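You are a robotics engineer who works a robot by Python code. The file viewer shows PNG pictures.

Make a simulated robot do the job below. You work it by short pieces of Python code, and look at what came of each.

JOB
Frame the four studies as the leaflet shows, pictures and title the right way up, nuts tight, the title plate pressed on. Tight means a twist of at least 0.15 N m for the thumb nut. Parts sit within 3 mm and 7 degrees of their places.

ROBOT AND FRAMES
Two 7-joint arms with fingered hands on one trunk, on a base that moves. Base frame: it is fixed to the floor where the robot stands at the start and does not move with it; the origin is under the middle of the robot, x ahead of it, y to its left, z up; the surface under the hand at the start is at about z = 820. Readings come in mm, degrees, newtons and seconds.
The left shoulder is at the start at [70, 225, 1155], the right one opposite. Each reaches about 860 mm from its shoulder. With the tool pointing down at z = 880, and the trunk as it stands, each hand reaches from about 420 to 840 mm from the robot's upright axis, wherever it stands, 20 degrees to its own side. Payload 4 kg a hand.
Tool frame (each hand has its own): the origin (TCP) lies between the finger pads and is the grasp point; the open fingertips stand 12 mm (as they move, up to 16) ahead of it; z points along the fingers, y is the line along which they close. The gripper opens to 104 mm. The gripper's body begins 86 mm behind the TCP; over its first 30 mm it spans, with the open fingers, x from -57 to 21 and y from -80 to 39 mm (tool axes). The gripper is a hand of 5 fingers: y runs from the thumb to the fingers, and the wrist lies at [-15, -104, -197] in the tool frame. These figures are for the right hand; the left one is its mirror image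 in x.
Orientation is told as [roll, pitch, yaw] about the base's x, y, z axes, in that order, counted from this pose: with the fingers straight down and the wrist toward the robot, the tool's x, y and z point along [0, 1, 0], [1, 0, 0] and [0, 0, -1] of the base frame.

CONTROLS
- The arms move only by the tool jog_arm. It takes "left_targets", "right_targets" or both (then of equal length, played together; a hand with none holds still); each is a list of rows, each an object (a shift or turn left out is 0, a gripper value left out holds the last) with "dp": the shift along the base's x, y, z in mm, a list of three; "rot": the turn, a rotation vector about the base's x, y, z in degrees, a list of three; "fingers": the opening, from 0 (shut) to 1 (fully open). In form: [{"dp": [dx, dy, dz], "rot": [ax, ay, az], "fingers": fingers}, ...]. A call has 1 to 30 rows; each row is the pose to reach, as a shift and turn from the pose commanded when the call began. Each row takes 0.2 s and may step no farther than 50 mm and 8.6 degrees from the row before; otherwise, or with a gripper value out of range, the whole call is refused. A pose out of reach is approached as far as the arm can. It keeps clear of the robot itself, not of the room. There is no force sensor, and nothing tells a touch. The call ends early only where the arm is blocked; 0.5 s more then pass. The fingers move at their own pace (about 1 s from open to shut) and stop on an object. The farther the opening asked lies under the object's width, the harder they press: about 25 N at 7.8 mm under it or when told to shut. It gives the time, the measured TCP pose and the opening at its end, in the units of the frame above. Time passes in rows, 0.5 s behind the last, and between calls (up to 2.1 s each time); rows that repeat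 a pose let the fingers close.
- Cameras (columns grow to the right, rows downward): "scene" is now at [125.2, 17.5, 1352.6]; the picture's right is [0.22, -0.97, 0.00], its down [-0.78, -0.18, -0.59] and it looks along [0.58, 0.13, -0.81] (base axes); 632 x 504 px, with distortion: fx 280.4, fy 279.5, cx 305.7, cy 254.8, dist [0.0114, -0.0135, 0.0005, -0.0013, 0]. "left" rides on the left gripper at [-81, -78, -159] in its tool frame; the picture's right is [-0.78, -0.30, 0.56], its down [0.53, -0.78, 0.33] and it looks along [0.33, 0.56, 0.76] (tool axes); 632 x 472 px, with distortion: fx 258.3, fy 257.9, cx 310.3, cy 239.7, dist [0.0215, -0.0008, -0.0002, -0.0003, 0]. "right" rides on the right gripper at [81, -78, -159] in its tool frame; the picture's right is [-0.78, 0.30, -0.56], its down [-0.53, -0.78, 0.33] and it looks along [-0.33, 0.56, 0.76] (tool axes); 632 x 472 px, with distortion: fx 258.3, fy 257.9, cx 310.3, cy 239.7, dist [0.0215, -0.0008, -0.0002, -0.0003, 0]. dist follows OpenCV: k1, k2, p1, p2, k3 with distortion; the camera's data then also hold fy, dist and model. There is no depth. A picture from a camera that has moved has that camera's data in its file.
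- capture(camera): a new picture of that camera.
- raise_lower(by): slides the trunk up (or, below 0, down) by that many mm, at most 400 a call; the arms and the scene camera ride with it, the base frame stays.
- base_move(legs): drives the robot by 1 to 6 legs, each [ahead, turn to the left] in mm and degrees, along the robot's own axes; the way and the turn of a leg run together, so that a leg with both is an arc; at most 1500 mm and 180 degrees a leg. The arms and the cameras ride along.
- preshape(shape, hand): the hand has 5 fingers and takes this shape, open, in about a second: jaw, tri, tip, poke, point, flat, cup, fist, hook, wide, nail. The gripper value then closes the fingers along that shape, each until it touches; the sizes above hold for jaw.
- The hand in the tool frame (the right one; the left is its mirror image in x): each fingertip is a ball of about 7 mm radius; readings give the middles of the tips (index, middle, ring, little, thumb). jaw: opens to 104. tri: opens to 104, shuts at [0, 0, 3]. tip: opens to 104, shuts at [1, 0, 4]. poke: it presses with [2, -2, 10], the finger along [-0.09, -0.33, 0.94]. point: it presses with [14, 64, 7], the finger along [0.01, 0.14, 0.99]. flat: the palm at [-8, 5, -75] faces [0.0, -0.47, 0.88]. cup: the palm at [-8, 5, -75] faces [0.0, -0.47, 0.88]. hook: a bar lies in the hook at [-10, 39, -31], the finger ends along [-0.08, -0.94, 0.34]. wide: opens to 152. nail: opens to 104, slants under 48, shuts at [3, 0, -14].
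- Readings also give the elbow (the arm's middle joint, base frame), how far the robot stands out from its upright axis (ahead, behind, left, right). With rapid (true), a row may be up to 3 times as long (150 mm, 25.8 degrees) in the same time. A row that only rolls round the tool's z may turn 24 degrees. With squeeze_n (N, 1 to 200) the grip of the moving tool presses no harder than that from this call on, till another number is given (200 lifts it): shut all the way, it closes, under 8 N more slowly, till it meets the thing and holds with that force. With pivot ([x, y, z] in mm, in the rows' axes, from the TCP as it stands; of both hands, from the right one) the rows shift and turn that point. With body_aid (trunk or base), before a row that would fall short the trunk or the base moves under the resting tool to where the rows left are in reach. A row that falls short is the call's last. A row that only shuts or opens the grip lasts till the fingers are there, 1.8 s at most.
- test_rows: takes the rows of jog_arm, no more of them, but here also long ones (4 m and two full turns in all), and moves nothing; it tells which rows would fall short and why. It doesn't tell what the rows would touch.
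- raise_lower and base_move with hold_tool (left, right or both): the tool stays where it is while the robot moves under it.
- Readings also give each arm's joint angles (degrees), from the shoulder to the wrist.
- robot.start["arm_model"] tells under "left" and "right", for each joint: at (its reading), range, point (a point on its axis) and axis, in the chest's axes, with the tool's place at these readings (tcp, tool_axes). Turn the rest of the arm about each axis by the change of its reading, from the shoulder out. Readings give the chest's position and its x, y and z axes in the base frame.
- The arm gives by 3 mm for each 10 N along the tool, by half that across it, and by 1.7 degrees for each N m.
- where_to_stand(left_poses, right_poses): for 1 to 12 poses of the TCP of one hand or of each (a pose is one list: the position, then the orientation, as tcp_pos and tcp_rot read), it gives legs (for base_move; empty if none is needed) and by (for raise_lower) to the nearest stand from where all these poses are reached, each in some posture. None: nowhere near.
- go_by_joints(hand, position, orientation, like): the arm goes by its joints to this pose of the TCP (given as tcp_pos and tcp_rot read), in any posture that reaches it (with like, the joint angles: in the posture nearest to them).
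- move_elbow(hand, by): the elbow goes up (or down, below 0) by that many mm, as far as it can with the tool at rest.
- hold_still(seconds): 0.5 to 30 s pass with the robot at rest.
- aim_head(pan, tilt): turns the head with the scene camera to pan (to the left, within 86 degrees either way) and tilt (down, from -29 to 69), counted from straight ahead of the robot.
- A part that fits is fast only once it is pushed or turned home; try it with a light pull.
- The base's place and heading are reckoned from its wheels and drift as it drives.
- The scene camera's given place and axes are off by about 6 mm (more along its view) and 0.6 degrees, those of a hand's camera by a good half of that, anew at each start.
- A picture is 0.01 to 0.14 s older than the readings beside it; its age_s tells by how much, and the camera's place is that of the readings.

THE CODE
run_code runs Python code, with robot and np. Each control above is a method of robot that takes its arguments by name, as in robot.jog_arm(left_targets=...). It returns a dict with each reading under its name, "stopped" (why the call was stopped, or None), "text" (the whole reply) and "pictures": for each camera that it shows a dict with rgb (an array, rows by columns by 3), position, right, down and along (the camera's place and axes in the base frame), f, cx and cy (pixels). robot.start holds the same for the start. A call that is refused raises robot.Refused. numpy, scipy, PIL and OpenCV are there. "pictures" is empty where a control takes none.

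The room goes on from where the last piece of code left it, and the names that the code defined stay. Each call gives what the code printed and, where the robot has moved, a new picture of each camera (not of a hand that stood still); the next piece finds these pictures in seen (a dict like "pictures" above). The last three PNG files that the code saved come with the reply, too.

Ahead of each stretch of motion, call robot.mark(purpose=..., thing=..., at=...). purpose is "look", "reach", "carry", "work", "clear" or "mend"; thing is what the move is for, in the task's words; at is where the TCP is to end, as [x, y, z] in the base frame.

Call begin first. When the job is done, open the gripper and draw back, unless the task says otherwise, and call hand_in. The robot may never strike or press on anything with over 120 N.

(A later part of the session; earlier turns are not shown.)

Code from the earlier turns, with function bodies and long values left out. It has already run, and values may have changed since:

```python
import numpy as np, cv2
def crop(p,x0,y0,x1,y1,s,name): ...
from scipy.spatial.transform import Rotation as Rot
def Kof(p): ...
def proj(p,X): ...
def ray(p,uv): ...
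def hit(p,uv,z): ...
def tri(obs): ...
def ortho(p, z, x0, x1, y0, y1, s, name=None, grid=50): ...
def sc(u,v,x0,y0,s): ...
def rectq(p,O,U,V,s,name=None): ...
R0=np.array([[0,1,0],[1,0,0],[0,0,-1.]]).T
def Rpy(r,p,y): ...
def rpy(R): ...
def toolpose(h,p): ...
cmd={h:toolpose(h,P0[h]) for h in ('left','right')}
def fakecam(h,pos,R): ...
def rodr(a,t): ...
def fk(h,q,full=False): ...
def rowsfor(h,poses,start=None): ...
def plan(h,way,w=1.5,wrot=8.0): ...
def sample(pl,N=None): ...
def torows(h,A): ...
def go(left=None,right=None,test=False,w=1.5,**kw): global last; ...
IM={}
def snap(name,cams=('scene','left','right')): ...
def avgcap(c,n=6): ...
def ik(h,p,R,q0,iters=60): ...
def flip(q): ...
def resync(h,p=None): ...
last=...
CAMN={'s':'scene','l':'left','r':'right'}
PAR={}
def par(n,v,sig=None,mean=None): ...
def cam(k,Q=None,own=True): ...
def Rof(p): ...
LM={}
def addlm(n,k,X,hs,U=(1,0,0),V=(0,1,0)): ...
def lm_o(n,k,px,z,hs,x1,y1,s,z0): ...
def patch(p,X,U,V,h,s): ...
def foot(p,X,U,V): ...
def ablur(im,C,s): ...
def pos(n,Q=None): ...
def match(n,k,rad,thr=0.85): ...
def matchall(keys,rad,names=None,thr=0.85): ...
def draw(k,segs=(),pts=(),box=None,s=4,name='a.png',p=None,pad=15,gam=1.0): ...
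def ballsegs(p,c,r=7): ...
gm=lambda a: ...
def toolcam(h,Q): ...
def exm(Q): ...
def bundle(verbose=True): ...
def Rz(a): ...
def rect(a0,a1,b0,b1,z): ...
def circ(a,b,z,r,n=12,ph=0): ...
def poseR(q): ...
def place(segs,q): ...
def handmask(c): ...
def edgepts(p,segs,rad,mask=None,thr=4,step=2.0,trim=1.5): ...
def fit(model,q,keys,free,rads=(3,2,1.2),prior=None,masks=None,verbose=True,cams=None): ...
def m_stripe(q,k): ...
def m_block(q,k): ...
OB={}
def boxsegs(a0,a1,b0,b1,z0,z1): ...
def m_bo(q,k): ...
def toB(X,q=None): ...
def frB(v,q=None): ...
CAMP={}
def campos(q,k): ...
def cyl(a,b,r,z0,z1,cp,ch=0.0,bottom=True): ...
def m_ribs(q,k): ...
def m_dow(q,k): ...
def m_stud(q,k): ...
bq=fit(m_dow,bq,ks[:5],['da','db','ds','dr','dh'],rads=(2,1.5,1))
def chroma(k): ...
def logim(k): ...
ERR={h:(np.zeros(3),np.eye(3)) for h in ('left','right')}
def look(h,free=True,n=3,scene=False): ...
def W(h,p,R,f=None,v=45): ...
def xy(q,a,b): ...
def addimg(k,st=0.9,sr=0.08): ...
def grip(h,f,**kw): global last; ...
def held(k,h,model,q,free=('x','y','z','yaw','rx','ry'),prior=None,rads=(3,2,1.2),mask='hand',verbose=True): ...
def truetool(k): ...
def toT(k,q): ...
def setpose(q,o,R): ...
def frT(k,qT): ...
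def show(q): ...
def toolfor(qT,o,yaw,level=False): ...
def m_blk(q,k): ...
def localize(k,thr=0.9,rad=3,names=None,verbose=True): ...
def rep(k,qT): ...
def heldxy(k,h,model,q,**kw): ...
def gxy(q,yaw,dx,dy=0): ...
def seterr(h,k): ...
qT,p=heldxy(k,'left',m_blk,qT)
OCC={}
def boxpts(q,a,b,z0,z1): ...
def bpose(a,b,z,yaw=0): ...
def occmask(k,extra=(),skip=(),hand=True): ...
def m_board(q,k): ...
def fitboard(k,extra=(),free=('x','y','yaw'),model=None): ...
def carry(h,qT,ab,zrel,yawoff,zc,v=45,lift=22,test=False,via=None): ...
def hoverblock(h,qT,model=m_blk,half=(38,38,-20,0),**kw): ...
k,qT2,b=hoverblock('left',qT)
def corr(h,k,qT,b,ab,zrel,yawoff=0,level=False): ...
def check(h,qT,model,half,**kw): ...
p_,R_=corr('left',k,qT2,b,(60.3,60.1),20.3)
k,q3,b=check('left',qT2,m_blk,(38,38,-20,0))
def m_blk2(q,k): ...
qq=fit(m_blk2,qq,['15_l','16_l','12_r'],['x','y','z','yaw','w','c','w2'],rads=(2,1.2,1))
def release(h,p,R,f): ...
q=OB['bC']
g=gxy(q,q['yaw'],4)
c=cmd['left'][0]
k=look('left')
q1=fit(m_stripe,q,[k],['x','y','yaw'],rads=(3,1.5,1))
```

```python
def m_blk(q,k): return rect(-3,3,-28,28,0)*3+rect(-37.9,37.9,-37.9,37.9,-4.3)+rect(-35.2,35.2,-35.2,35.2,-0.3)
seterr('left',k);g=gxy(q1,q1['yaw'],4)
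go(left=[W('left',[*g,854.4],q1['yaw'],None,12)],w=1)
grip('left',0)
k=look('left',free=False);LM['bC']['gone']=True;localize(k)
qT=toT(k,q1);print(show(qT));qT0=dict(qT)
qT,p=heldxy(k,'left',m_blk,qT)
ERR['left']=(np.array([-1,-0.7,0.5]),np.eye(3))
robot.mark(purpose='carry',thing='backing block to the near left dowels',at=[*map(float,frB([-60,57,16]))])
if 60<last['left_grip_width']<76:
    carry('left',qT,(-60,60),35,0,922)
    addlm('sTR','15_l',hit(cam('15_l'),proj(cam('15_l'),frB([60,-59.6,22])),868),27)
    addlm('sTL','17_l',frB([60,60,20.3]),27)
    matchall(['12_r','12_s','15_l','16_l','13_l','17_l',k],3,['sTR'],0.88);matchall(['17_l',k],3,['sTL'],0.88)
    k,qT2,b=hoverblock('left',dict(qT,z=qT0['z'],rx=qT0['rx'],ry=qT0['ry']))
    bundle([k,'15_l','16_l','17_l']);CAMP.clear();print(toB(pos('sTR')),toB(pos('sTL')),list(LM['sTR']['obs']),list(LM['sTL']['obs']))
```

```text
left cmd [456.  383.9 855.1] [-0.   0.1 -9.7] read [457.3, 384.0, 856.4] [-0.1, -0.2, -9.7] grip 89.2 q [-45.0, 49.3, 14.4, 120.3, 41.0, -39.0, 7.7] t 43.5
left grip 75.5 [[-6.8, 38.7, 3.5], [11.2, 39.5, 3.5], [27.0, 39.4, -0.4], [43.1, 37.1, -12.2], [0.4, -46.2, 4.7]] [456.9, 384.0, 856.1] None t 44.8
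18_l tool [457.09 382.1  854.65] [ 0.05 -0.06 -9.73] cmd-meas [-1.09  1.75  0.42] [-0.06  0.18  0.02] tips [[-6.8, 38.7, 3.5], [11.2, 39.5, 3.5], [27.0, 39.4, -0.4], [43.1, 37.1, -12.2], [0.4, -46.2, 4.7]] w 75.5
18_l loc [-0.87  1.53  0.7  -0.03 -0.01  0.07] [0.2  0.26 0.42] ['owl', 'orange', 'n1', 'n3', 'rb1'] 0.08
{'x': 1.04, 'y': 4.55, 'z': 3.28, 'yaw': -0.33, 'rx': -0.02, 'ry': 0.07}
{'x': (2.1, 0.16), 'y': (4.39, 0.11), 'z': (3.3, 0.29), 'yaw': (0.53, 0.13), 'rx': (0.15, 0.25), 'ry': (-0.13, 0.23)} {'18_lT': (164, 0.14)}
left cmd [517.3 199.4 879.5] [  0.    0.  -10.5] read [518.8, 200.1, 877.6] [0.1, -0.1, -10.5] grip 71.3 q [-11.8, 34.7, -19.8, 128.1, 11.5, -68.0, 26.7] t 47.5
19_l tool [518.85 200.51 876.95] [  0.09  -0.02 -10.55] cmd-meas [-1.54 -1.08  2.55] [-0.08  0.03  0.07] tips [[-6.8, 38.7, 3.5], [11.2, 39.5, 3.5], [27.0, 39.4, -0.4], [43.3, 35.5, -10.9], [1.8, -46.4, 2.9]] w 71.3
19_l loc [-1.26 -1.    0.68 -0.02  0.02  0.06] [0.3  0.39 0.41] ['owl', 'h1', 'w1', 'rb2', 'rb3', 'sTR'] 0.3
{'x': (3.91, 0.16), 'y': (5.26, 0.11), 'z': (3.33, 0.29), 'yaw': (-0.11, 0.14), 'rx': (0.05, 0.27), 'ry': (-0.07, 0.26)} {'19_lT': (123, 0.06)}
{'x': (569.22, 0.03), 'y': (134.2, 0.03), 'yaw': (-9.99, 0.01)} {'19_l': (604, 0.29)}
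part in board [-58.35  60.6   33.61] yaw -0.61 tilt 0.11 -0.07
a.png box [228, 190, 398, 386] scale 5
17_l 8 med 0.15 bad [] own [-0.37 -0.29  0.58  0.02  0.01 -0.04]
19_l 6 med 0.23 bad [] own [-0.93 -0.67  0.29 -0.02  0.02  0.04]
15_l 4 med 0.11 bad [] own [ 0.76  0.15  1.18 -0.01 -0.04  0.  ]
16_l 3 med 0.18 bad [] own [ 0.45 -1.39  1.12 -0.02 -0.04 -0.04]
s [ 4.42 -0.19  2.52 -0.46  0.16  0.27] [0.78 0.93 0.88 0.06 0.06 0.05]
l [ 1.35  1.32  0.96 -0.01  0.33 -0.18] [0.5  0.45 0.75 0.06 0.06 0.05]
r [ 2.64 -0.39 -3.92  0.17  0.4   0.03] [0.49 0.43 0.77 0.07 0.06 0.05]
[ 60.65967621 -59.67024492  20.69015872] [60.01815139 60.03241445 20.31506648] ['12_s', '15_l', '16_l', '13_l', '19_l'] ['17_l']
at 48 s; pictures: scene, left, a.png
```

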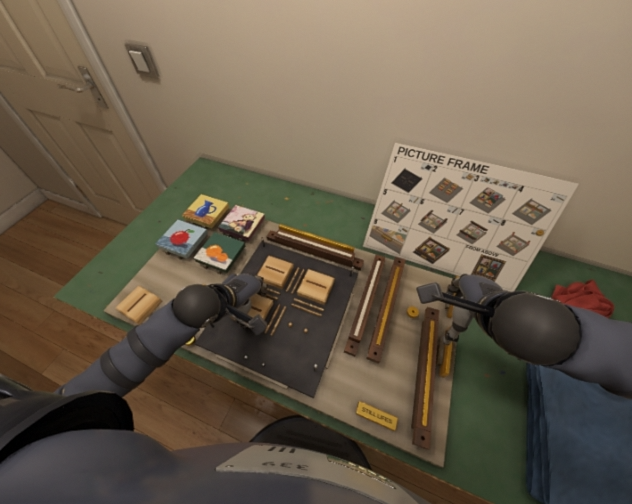

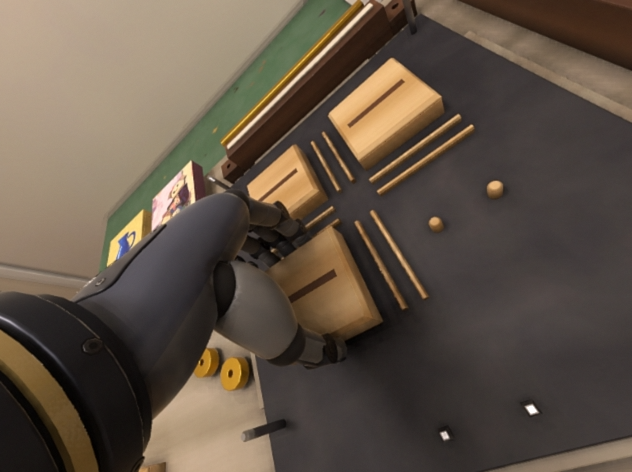

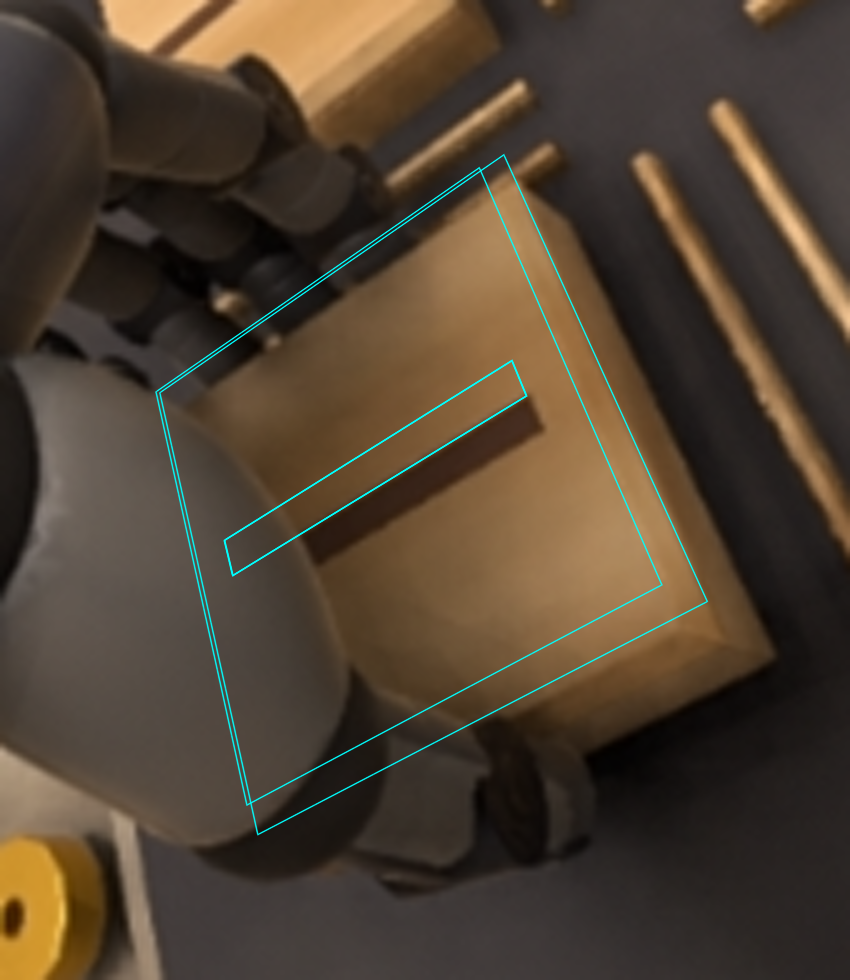

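```python
import itertools
def coarse(model,q,p,k,mask,rng,blur=0.8):
    im=p.get('_f');im=p['rgb'].astype(np.float32) if im is None else im
    im=cv2.GaussianBlur(im,(0,0),blur);gx=cv2.Sobel(im,-1,1,0)/8;gy=cv2.Sobel(im,-1,0,1)/8
    sg=np.array(model(q,k));X=[];D=[]
    for a,b in sg:
        nn=int(np.clip(np.linalg.norm(b-a)/2.5,1,30));t=(np.arange(nn)+.5)/nn;X.append(a+t[:,None]*(b-a));D.append(np.tile((b-a)/np.linalg.norm(b-a),(nn,1)))
    X=np.vstack(X);D=np.vstack(D);best=(-1,None);H,W_=im.shape[:2];ok=None
    def pr(qq):
        R=poseR(qq);Y=X@R.T+[qq['x'],qq['y'],qq['z']];u=proj(p,Y);d=proj(p,Y+0.2*D@R.T)-u;return u,d/(np.linalg.norm(d,axis=1)[:,None]+1e-12)
    u,_=pr(q);ok=(u[:,0]>8)&(u[:,0]<W_-9)&(u[:,1]>8)&(u[:,1]<H-9)
    if mask is not None: ok[ok]=mask[u[ok,1].astype(int),u[ok,0].astype(int)]==0
    X=X[ok];D=D[ok]
    for v in itertools.product(*rng.values()):
        qq=dict(q);qq.update({a:q[a]+x for a,x in zip(rng,v)});u,d=pr(qq);u=u.astype(np.float32)[None]
        g=cv2.remap(gx,u[...,0],u[...,1],cv2.INTER_LINEAR)[0]*-d[:,1:2]+cv2.remap(gy,u[...,0],u[...,1],cv2.INTER_LINEAR)[0]*d[:,0:1]
        s=np.sqrt(np.minimum(np.linalg.norm(g,axis=1),30)).mean()
        if s>best[0]: best=(s,qq)
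    return best[1]
def held(k,h,model,q,free=('x','y','z','yaw','rx','ry'),prior=None,rads=(2,1.2,1),mask='hand',verbose=True,rng=None,log=False):
    p=toolcam(h,PAR);p['rgb']=IM[k]['rgb'];p['position']=R0@p['position'];p['_R']=R0@p['_R']
    if log: p['_f']=np.log(p['rgb'].astype(np.float32)+10)*80
    CAMP[k+'T']=p['position']
    q=dict(q);q.setdefault('rx',0.);q.setdefault('ry',0.)
    m=handmask(h[0]) if isinstance(mask,str) else mask
    rng={'x':np.arange(-7,7.1,1),'y':np.arange(-3,3.1,1),'yaw':np.arange(-3,3.1,1.5)} if rng is None else rng
    if rng: q=coarse(model,q,p,k+'T',m,rng)
    q=fit(model,q,[k+'T'],list(free),rads=rads,prior=prior,cams={k+'T':p},masks={k+'T':m},verbose=verbose)
    return q,p
def measure(k,qT,model,half,name='a.png',bmodel=None,**kw):
    h=CAMN[k[-1]];kw.setdefault('rads',(2,1.2,1))
    q2,p=heldxy(k,h,model,qT,**kw);qw=frT(k,q2)
    b=fitboard(k,[boxpts(qw,*half)],model=bmodel)
    print('part in board',toB([qw[a] for a in 'xyz'],b).round(2),'yaw',round(qw['yaw']-b['yaw'],2),'tilt',round(qw['rx'],2),round(qw['ry'],2))
    draw(k,place(model(q2,k+'T'),q2),p=p,name=name,pad=35)
    return q2,b
HB=(38,38,-20,0)
qT2,b=measure(k,qT0,m_blk,HB)
qq=fit(m_stripe,dict(bpose(60,-60,20.3),sw=6,sl=56),[k],['x','y','yaw'],rads=(2,1));print(toB([qq[a] for a in 'xyz'],b))
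b2=fitboard(k,model=m_dow)
```

```text
{'x': (-1.86, 0.12), 'y': (4.81, 0.09), 'z': (2.92, 0.23), 'yaw': (0.02, 0.12), 'rx': (0.27, 0.21), 'ry': (-0.18, 0.15)} {'19_lT': (288, 0.1)}
{'x': (569.24, 0.03), 'y': (134.17, 0.03), 'yaw': (-10.07, 0.01)} {'19_l': (590, 0.27)}
part in board [-63.93  60.5   32.81] yaw -0.42 tilt 0.33 -0.18
a.png box [225, 190, 408, 399] scale 5
{'x': (619.8, 0.08), 'y': (65.6, 0.22), 'yaw': (-9.84, 0.25)} {'19_l': (69, 0.05)}
[ 61.7663774  -58.68141229  20.3       ]
{'x': (570.05, 0.13), 'y': (134.54, 0.18), 'yaw': (-9.93, 0.13)} {'19_l': (23, 0.18)}
at 48 s; pictures: a.png
```

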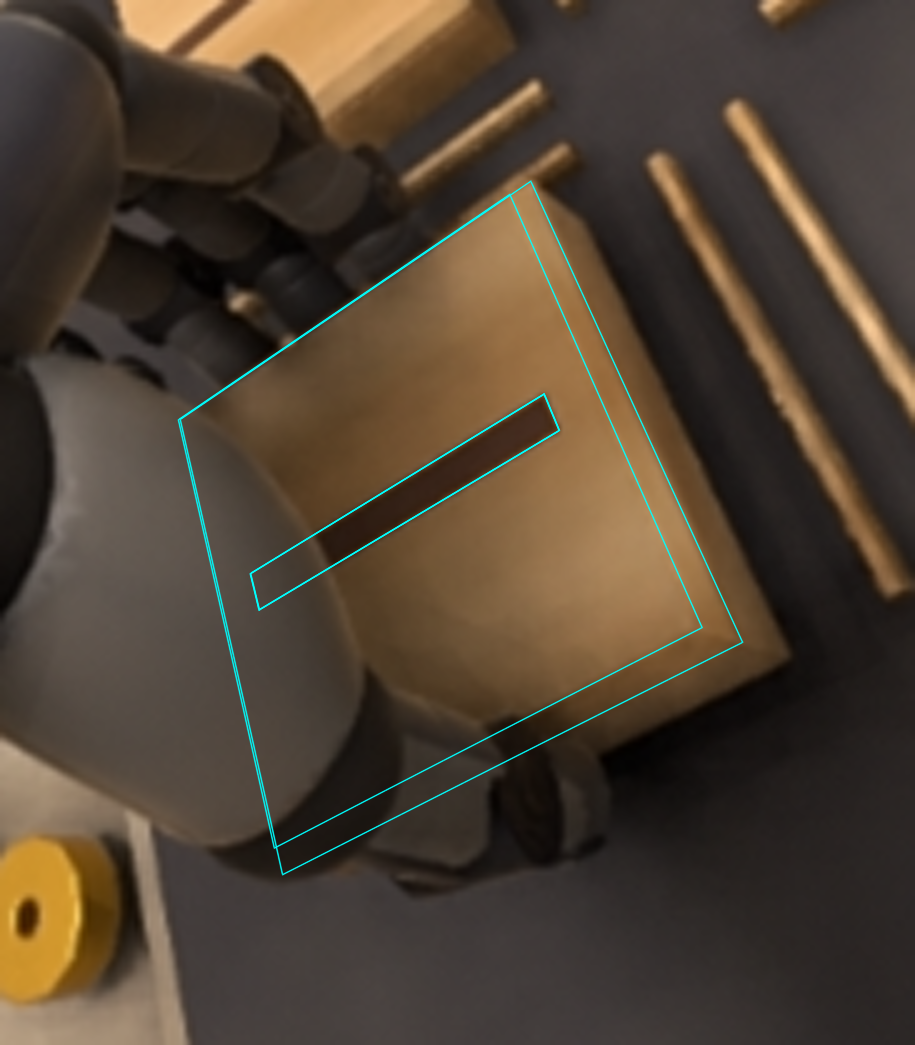

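```python
def m_ribs(q,k):
    cp=campos(q,k);s=[]
    for ax in (0,1):
        for sg in (1,-1):
            for sd in (1,-1):
                c=sd*q['ro'];lat=cp[1-ax]-c;e=np.sign(lat)
                for o in ((c-e*q['rw2'],q['rh']),(c+e*q['rw'],0.0)):
                    a=np.zeros(3);b=np.zeros(3);a[ax]=sg*25;b[ax]=sg*95;a[1-ax]=b[1-ax]=o[0];a[2]=b[2]=o[1];s.append((a,b))
    return s
bq.update(rw=2,rw2=1.5,rh=6)
ks=['8_r','3_l','0_l','0_r','15_l','17_l','19_l']
qq=fit(m_ribs,bq,ks,['x','y','yaw','ro','rw','rw2','rh'],rads=(1.5,1,1),cams={a:logim(a) for a in ks},masks={a:occmask(a) for a in ks})
bq.update({a:qq[a] for a in ('ro','rw','rw2','rh')})
for a in ks: fitboard(a)
b=dict(bq,x=570.0,y=134.55)
p_,R_=corr('left',k,qT2,b,(-60,60),20.3)
robot.mark(purpose='work',thing='backing block: press home',at=[*map(float,p_)])
go(left=[(p_+[0,0,12],R_,None,4),(p_+[0,0,-5],R_,None,4)],w=0.8)
k=look('left',free=False);localize(k);q3,b=measure(k,qT0,m_blk,HB)
```

```text
{'x': (569.87, 0.02), 'y': (134.75, 0.01), 'yaw': (-9.94, 0.01), 'ro': (7.76, 0.01), 'rw': (1.84, 0.01), 'rw2': (1.47, 0.02), 'rh': (5.08, 0.05)} {'8_r': (493, 0.22), '3_l': (156, 0.3), '0_l': (255, 0.19), '0_r': (328, 0.31), '15_l': (466, 0.19), '17_l': (172, 0.42), '19_l': (383, 0.35)}
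{'x': (569.86, 0.02), 'y': (134.75, 0.02), 'yaw': (-10.0, 0.01)} {'8_r': (605, 0.18)}
{'x': (570.4, 0.05), 'y': (134.65, 0.04), 'yaw': (-9.83, 0.02)} {'3_l': (273, 0.15)}
{'x': (570.09, 0.05), 'y': (134.63, 0.04), 'yaw': (-9.93, 0.02)} {'0_l': (389, 0.14)}
{'x': (570.48, 0.05), 'y': (135.0, 0.04), 'yaw': (-9.95, 0.02)} {'0_r': (504, 0.17)}
{'x': (569.87, 0.02), 'y': (134.77, 0.02), 'yaw': (-9.95, 0.01)} {'15_l': (580, 0.22)}
{'x': (569.1, 0.06), 'y': (134.85, 0.04), 'yaw': (-10.02, 0.02)} {'17_l': (406, 0.29)}
{'x': (569.71, 0.03), 'y': (134.62, 0.02), 'yaw': (-9.92, 0.01)} {'19_l': (635, 0.25)}
left cmd [521.8 198.5 862. ] [ 0.   0.  -9.9] read [522.8, 199.8, 863.7] [0.1, -0.3, -10.3] grip 71.5 q [-11.8, 33.6, -20.5, 125.4, 10.2, -65.5, 26.6] t 49.1
20_l tool [521.85 198.9  863.03] [  0.11  -0.27 -10.2 ] cmd-meas [-0.09 -0.36 -1.03] [-0.06  0.29  0.26] tips [[-6.8, 38.7, 3.5], [11.2, 39.5, 3.5], [27.0, 39.4, -0.4], [43.3, 35.5, -10.9], [0.2, -46.2, 3.4]] w 71.5
20_l loc [0.81 0.15 0.2  0.   0.03 0.09] [0.27 0.37 0.38] ['jug', 'owl', 'h1', 'w1', 'rb2', 'rb3', 'sTR'] 0.33
{'x': (-2.03, 0.12), 'y': (4.31, 0.08), 'z': (3.22, 0.23), 'yaw': (0.62, 0.11), 'rx': (-0.13, 0.21), 'ry': (-0.39, 0.15)} {'20_lT': (292, 0.11)}
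{'x': (569.55, 0.02), 'y': (134.53, 0.02), 'yaw': (-9.98, 0.01)} {'20_l': (594, 0.24)}
part in board [-59.6   59.85  19.1 ] yaw 0.49 tilt -0.03 -0.63
a.png box [225, 190, 408, 399] scale 5
at 49 s; pictures: scene, left, a.png
```

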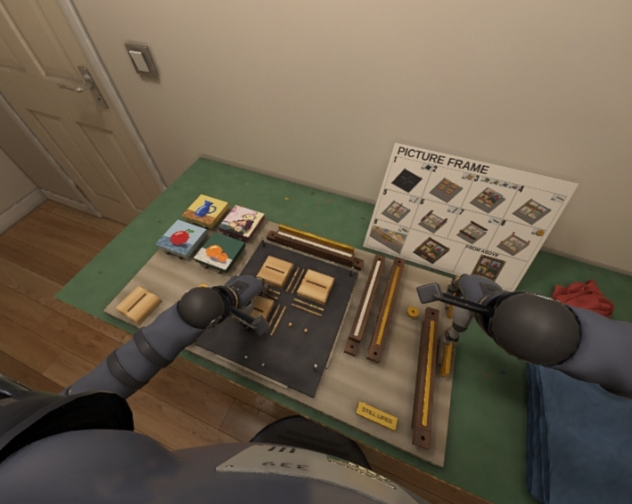

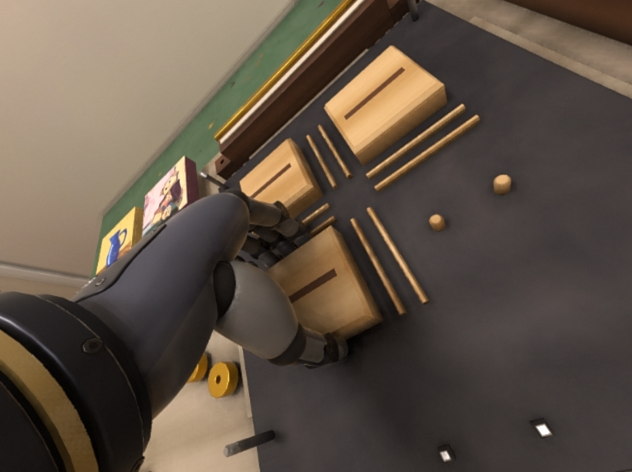

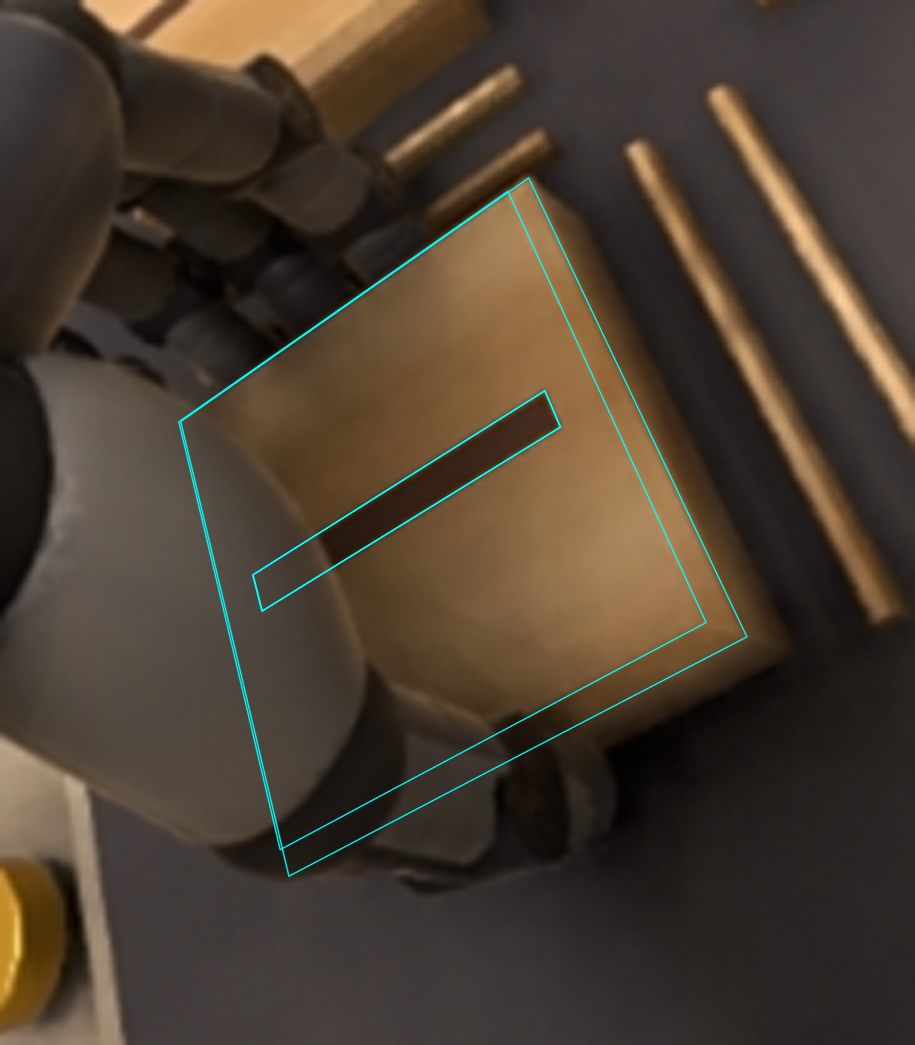

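```python
OCC['bBL']=boxpts(bpose(-60,60,20),38,38,-20,0)
bq.update(x=569.8,y=134.65)
robot.mark(purpose='clear',thing='backing block (near left)',at=[*map(float,p_[:2]),910])
release('left',p_+[0,0,-0.5],R_,0.78)
ERR['left']=(np.array([-1,-0.5,0.8]),np.eye(3))
q=OB['bB'];yw=q['yaw']-90;g=gxy(q,yw,4);c=cmd['left'][0]
robot.mark(purpose='reach',thing='backing block (left corner)',at=[*map(float,g),855])
way=[(np.array([c[0],c[1],900]),cmd['left'][1],None,20),W('left',[c[0]-5,c[1]+25,925],-10,0.82,40),W('left',[g[0]+5,g[1]-22,920],yw,0.83,45),W('left',[*g,900],yw,0.83,28),W('left',[*g,880],yw,0.83,18)]
go(left=way)
k=look('left');localize(k)
q1=fit(m_stripe,q,[k],['x','y','yaw'],rads=(3,1.5,1))
draw(k,place(m_blk(q1,k),q1),name='a.png',pad=40);
```

```text
left cmd [521.8 198.5 866.5] [ 0.   0.  -9.9] read [523.2, 199.4, 864.9] [0.1, 0.0, -10.2] grip 71.5 q [-11.5, 33.6, -20.5, 125.7, 10.5, -66.2, 26.6] t 50.0
left grip 82.7 [[-6.1, 47.2, 3.0], [10.1, 47.3, 3.5], [26.9, 48.2, -0.2], [42.5, 48.1, -13.8], [-0.2, -48.0, 3.1]] [522.7, 199.5, 866.3] None t 51.1
left cmd [473.4 491.4 880.8] [  0.    0.  -17.2] read [474.9, 491.7, 879.1] [0.3, 0.0, -17.3] grip 87.1 q [-47.4, 56.9, 27.8, 103.9, 80.3, -39.5, -30.6] t 53.9
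21_l tool [473.59 492.37 880.14] [  0.13   0.18 -17.33] cmd-meas [-0.18 -0.98  0.66] [-0.17 -0.13  0.12] tips [[-6.2, 50.2, 3.8], [10.2, 49.9, 4.4], [27.0, 49.9, -0.1], [41.8, 48.7, -15.4], [0.4, -51.7, 3.4]] w 87.1
21_l loc [-0.01 -0.29 -0.15  0.04  0.   -0.01] [0.42 0.4  0.48] ['jug', 'owl', 'apple', 'orange', 'n1'] 0.1
{'x': (475.9, 0.19), 'y': (495.81, 0.07), 'yaw': (72.8, 0.17)} {'21_l': (65, 0.05)}
a.png box [238, 193, 424, 398] scale 5
at 54 s; pictures: scene, left, a.png
```

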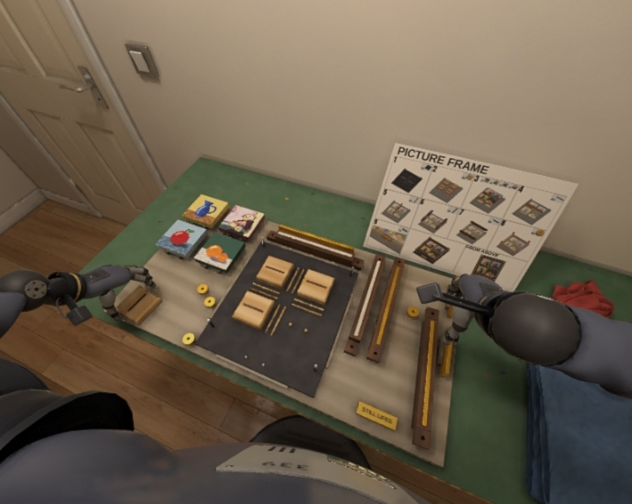

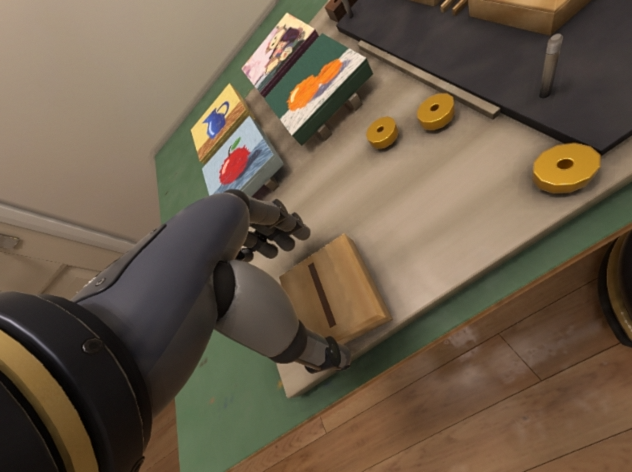

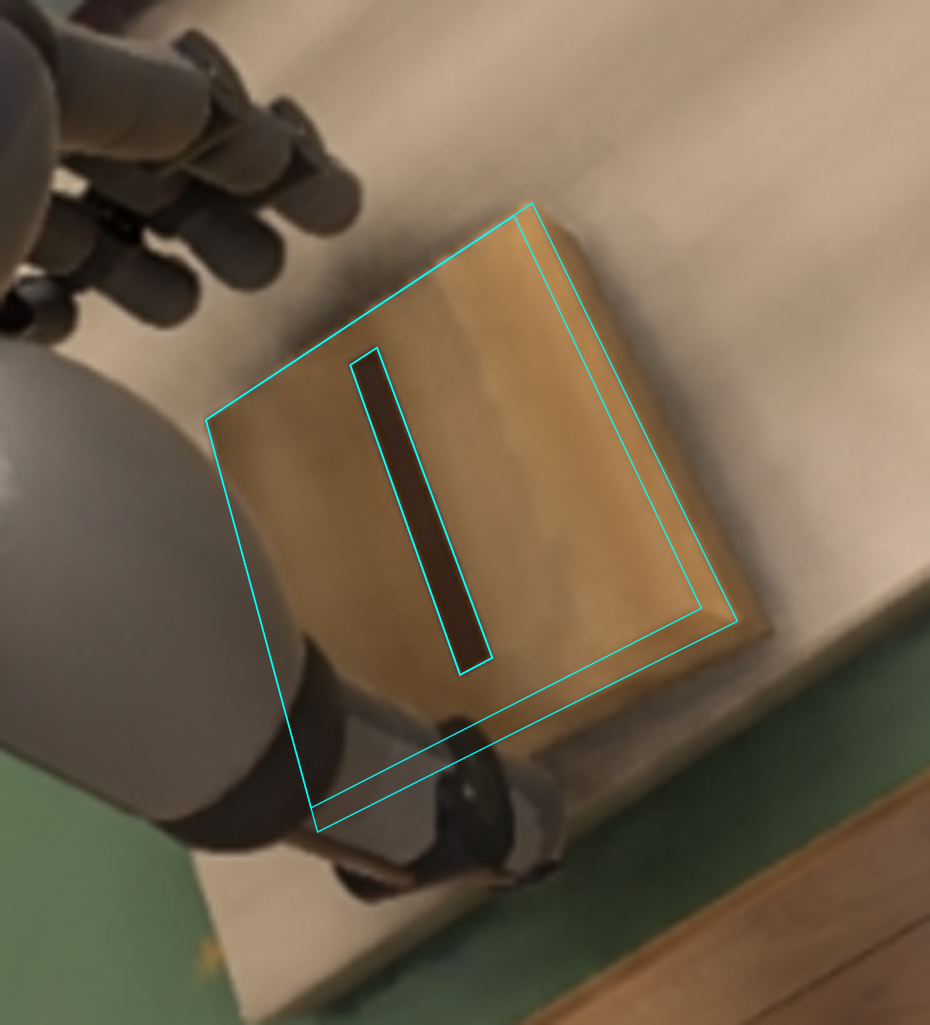

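```python
seterr('left',k);g=gxy(q1,q1['yaw']-90,4)
go(left=[W('left',[*g,854.4],q1['yaw']-90,None,12)],w=1)
grip('left',0)
k=look('left',free=False);LM['bB']['gone']=True;localize(k)
qT0=toT(k,q1);print(show(qT0))
qT,p=heldxy(k,'left',m_blk,qT0)
ERR['left']=(np.array([-1,-0.7,0.8]),np.eye(3))
robot.mark(purpose='carry',thing='backing block to the near right dowels',at=[*map(float,frB([-60,-60,16]))])
if 60<last['left_grip_width']<78 and carry('left',qT,(-60,-60),35,0,925,test=True):
    carry('left',qT,(-60,-60),35,0,925)
    k=look('left');localize(k);qT2,b=measure(k,qT0,m_blk,HB)
    draw(k,place(m_board(b,k),b),box=[280,0,632,472],s=2,name='b.png',gam=0.8)
```

```text
left cmd [474.5 491.2 855.2] [ -0.2  -0.2 -17.1] read [475.7, 491.0, 855.7] [-0.1, -0.1, -17.3] grip 87.1 q [-43.6, 56.2, 22.4, 100.1, 81.4, -37.3, -34.0] t 55.2
left grip 71.5 [[-6.0, 41.2, 3.6], [10.8, 40.4, 2.2], [28.2, 40.4, 0.1], [40.6, 34.7, -11.4], [-1.2, -44.5, 3.5]] [475.7, 491.1, 855.6] None t 56.3
22_l tool [475.97 491.77 854.68] [ -0.23  -0.16 -17.32] cmd-meas [-1.42 -0.58  0.49] [ 0.05 -0.05  0.24] tips [[-6.0, 41.2, 3.6], [10.8, 40.4, 2.2], [28.2, 40.4, 0.1], [40.6, 34.7, -11.4], [-1.2, -44.5, 3.5]] w 71.5
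22_l loc [-0.19  0.38 -0.28  0.08  0.03  0.03] [0.62 0.45 0.47] ['jug', 'owl', 'apple', 'orange'] 0.25
{'x': -0.78, 'y': 3.29, 'z': 4.11, 'yaw': 90.08, 'rx': 0.1, 'ry': -0.17}
{'x': (-1.09, 0.09), 'y': (3.09, 0.08), 'z': (3.92, 0.16), 'yaw': (91.12, 0.07), 'rx': (0.05, 0.12), 'ry': (-0.16, 0.18)} {'22_lT': (349, 0.08)}
17 rows: every row is in reach
left cmd [496.1  84.7 879.2] [   0.     0.  -101.1] read [496.8, 84.5, 879.1] [0.2, 0.4, -101.2] grip 69.4 q [20.3, 34.9, -43.6, 109.0, 69.2, -76.3, -55.9] t 60.2
23_l tool [497.72  86.63 879.38] [   0.1     0.34 -101.24] cmd-meas [-1.63 -1.89 -0.2 ] [-0.31  0.16  0.17] tips [[-5.7, 40.4, 4.1], [11.2, 40.2, 3.9], [27.7, 39.6, -0.1], [42.1, 36.0, -12.8], [-0.7, -44.1, 3.1]] w 69.4
23_l loc [ 0.35 -1.75  0.13 -0.04 -0.07  0.01] [0.24 0.23 0.37] ['rb4', 'h5', 'h6', 'w5', 'ttl', 'c4', 'lf3', 'lf4'] 0.26
{'x': (-0.35, 0.09), 'y': (3.29, 0.08), 'z': (3.94, 0.16), 'yaw': (91.22, 0.07), 'rx': (0.12, 0.12), 'ry': (0.41, 0.17)} {'23_lT': (345, 0.06)}
{'x': (569.41, 0.06), 'y': (134.97, 0.03), 'yaw': (-10.01, 0.02)} {'23_l': (310, 0.27)}
part in board [-58.02 -61.54  36.32] yaw 0.0 tilt 0.43 0.22
a.png box [225, 187, 408, 397] scale 5
b.png box [280, 0, 632, 472] scale 2
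at 60 s; pictures: scene, left, a.png, b.png
```

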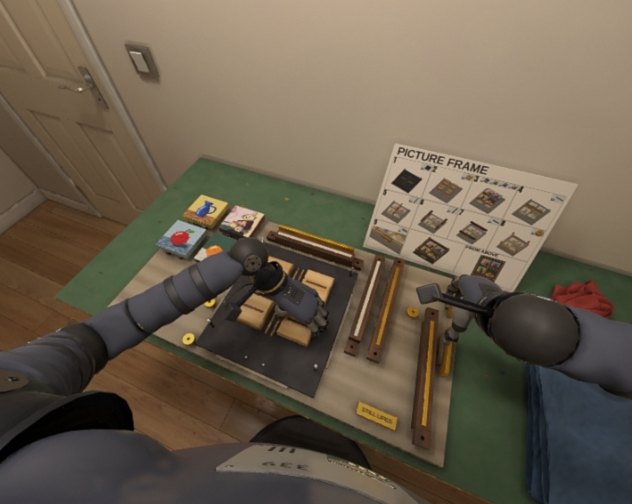

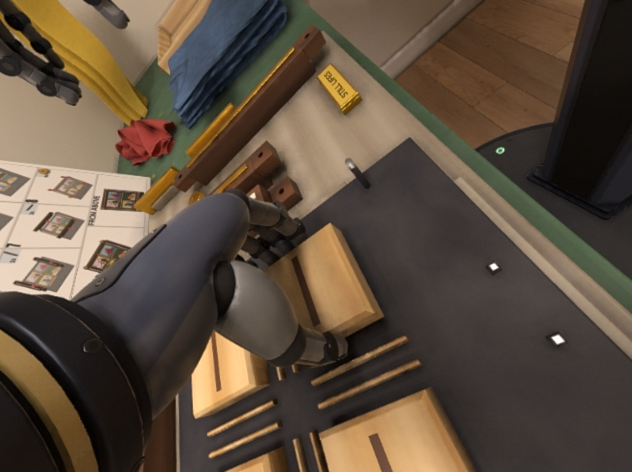

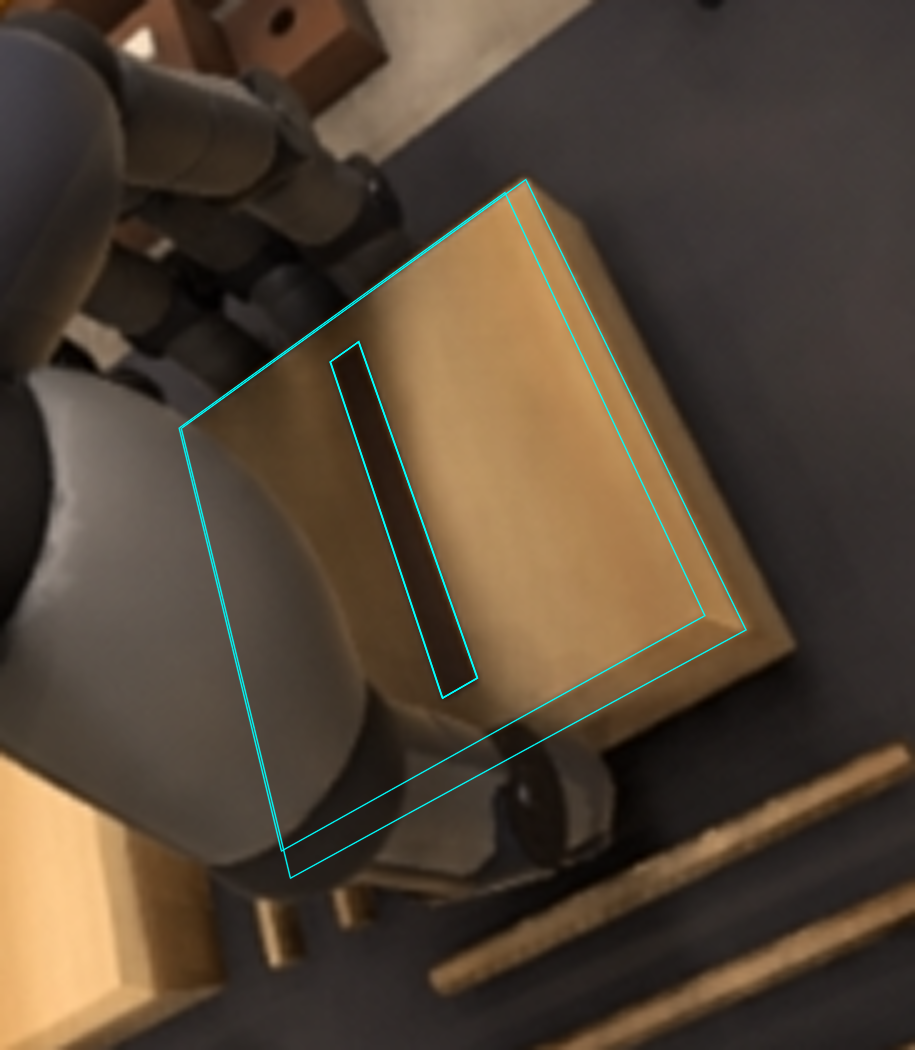

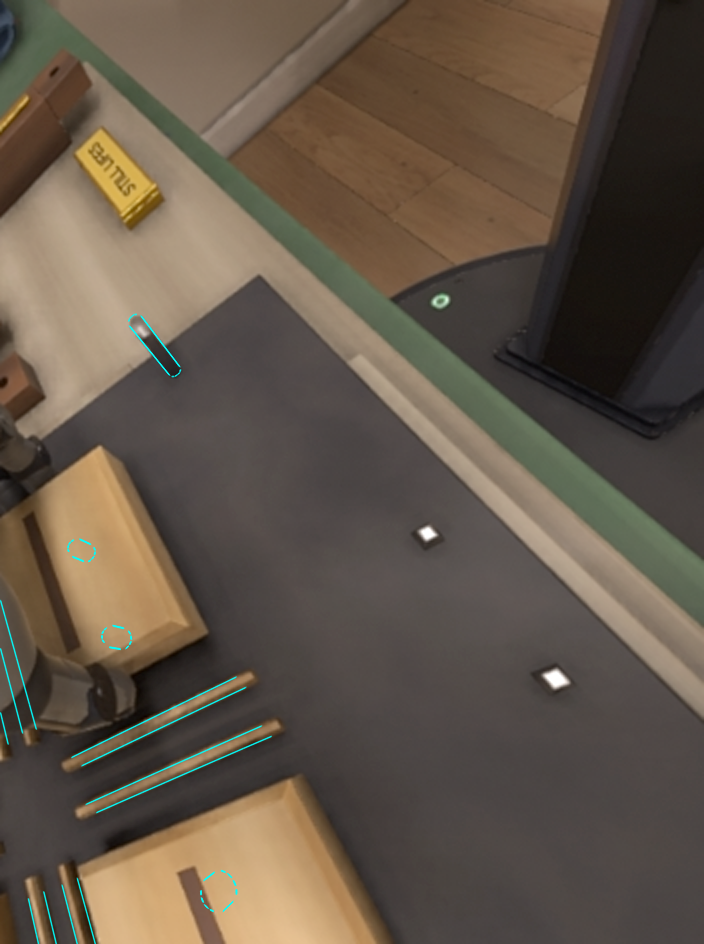

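```python
b=dict(bq,x=569.65,y=134.8)
p_,R_=corr('left',k,qT2,b,(-60,-60),20.3)
robot.mark(purpose='work',thing='backing block: press home',at=[*map(float,p_)])
go(left=[(p_+[0,0,13],R_,None,3),(p_+[0,0,-5],R_,None,4)],w=0.8)
k=look('left',free=False);localize(k);q3,b=measure(k,qT0,m_blk,HB)
for a in ['rb1','rb2','rb3','rb4','cross','c1','c2','c3','c4']: LM[a]['gone']=True
for a in ['jug','owl','apple','orange']: print(a,pos(a).round(1))
def m_can(q,k): return rect(-q['w'],q['w'],-q['w2'],q['w2'],0)
ks=['0_l','3_l','17_l','21_l','3_s','0_s']
for n_,xy_ in (('jug',(809,458)),('owl',(788,333)),('apple',(686,480)),('orange',(666,353))):
    q=dict(x=xy_[0],y=xy_[1],z=872.5,yaw=-10,w=50,w2=50)
    q=coarse(m_can,q,cam('3_l'),'3_l',handmask('l'),{'x':np.arange(-8,8.1,1),'y':np.arange(-8,8.1,1)})
    OB[n_]=fit(m_can,q,ks,['x','y','z','yaw','w','w2'],rads=(2,1.2,1))
sg=[]
for a in ['jug','owl','apple','orange']: sg+=place(boxsegs(-50,50,-50,50,-18,0),OB[a])
draw('21_l',sg,name='b.png',gam=0.7);draw('3_l',sg,name='c.png',gam=0.7);
```

```text
left cmd [494.7  86.3 858.2] [   0.    0. -101.] read [496.8, 87.3, 862.9] [0.5, 0.1, -101.2] grip 69.2 q [19.0, 34.8, -44.0, 107.0, 68.8, -74.1, -58.4] t 61.7
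24_l tool [496.72  86.42 862.72] [   0.5     0.07 -101.2 ] cmd-meas [-2.02 -0.07 -4.55] [0.03 0.5  0.19] tips [[-5.7, 40.4, 4.1], [11.2, 40.2, 3.9], [27.7, 39.6, -0.1], [42.1, 36.0, -12.8], [-0.7, -44.1, 3.1]] w 69.2
24_l loc [-0.05 -0.2   0.38  0.04  0.05 -0.02] [0.24 0.2  0.37] ['rb4', 'h5', 'h6', 'ttl', 'lf4', 'lf6'] 0.26
{'x': (-0.46, 0.09), 'y': (3.22, 0.08), 'z': (4.47, 0.16), 'yaw': (91.17, 0.07), 'rx': (-0.17, 0.12), 'ry': (0.24, 0.17)} {'24_lT': (345, 0.07)}
{'x': (569.61, 0.06), 'y': (134.82, 0.03), 'yaw': (-10.09, 0.02)} {'24_l': (297, 0.21)}
part in board [-60.28 -60.19  20.19] yaw 0.04 tilt -0.09 -0.2
a.png box [224, 187, 408, 397] scale 5
jug [807.8 456.8 872.7]
owl [788.5 328.7 872.1]
apple [685.5 476.9 873.3]
orange [657.7 351.4 872.3]
{'x': (809.46, 0.2), 'y': (458.49, 0.1), 'z': (871.96, 0.11), 'yaw': (-9.69, 0.13), 'w': (51.74, 0.09), 'w2': (51.21, 0.09)} {'0_l': (71, 0.08), '3_l': (70, 0.11), '17_l': (86, 0.08), '21_l': (91, 0.11), '3_s': (48, 0.09), '0_s': (50, 0.11)}
{'x': (786.64, 0.16), 'y': (330.46, 0.06), 'z': (872.03, 0.09), 'yaw': (-9.84, 0.1), 'w': (51.75, 0.08), 'w2': (50.91, 0.06)} {'0_l': (85, 0.07), '3_l': (104, 0.09), '17_l': (97, 0.11), '21_l': (102, 0.14), '3_s': (50, 0.12), '0_s': (50, 0.12)}
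{'x': (689.0, 0.14), 'y': (479.36, 0.08), 'z': (872.11, 0.11), 'yaw': (-9.78, 0.1), 'w': (51.43, 0.08), 'w2': (51.06, 0.07)} {'0_l': (60, 0.08), '3_l': (105, 0.09), '17_l': (51, 0.12), '21_l': (89, 0.14), '3_s': (57, 0.08), '0_s': (57, 0.1)}
{'x': (666.87, 0.09), 'y': (351.21, 0.04), 'z': (872.09, 0.07), 'yaw': (-9.95, 0.06), 'w': (51.16, 0.05), 'w2': (50.75, 0.04)} {'0_l': (98, 0.08), '3_l': (131, 0.07), '17_l': (121, 0.14), '21_l': (125, 0.13), '3_s': (58, 0.13), '0_s': (58, 0.11)}
b.png box [175, 0, 386, 234] scale 4
c.png box [278, 115, 474, 313] scale 5
at 62 s; pictures: scene, left, a.png, b.png, c.png
```

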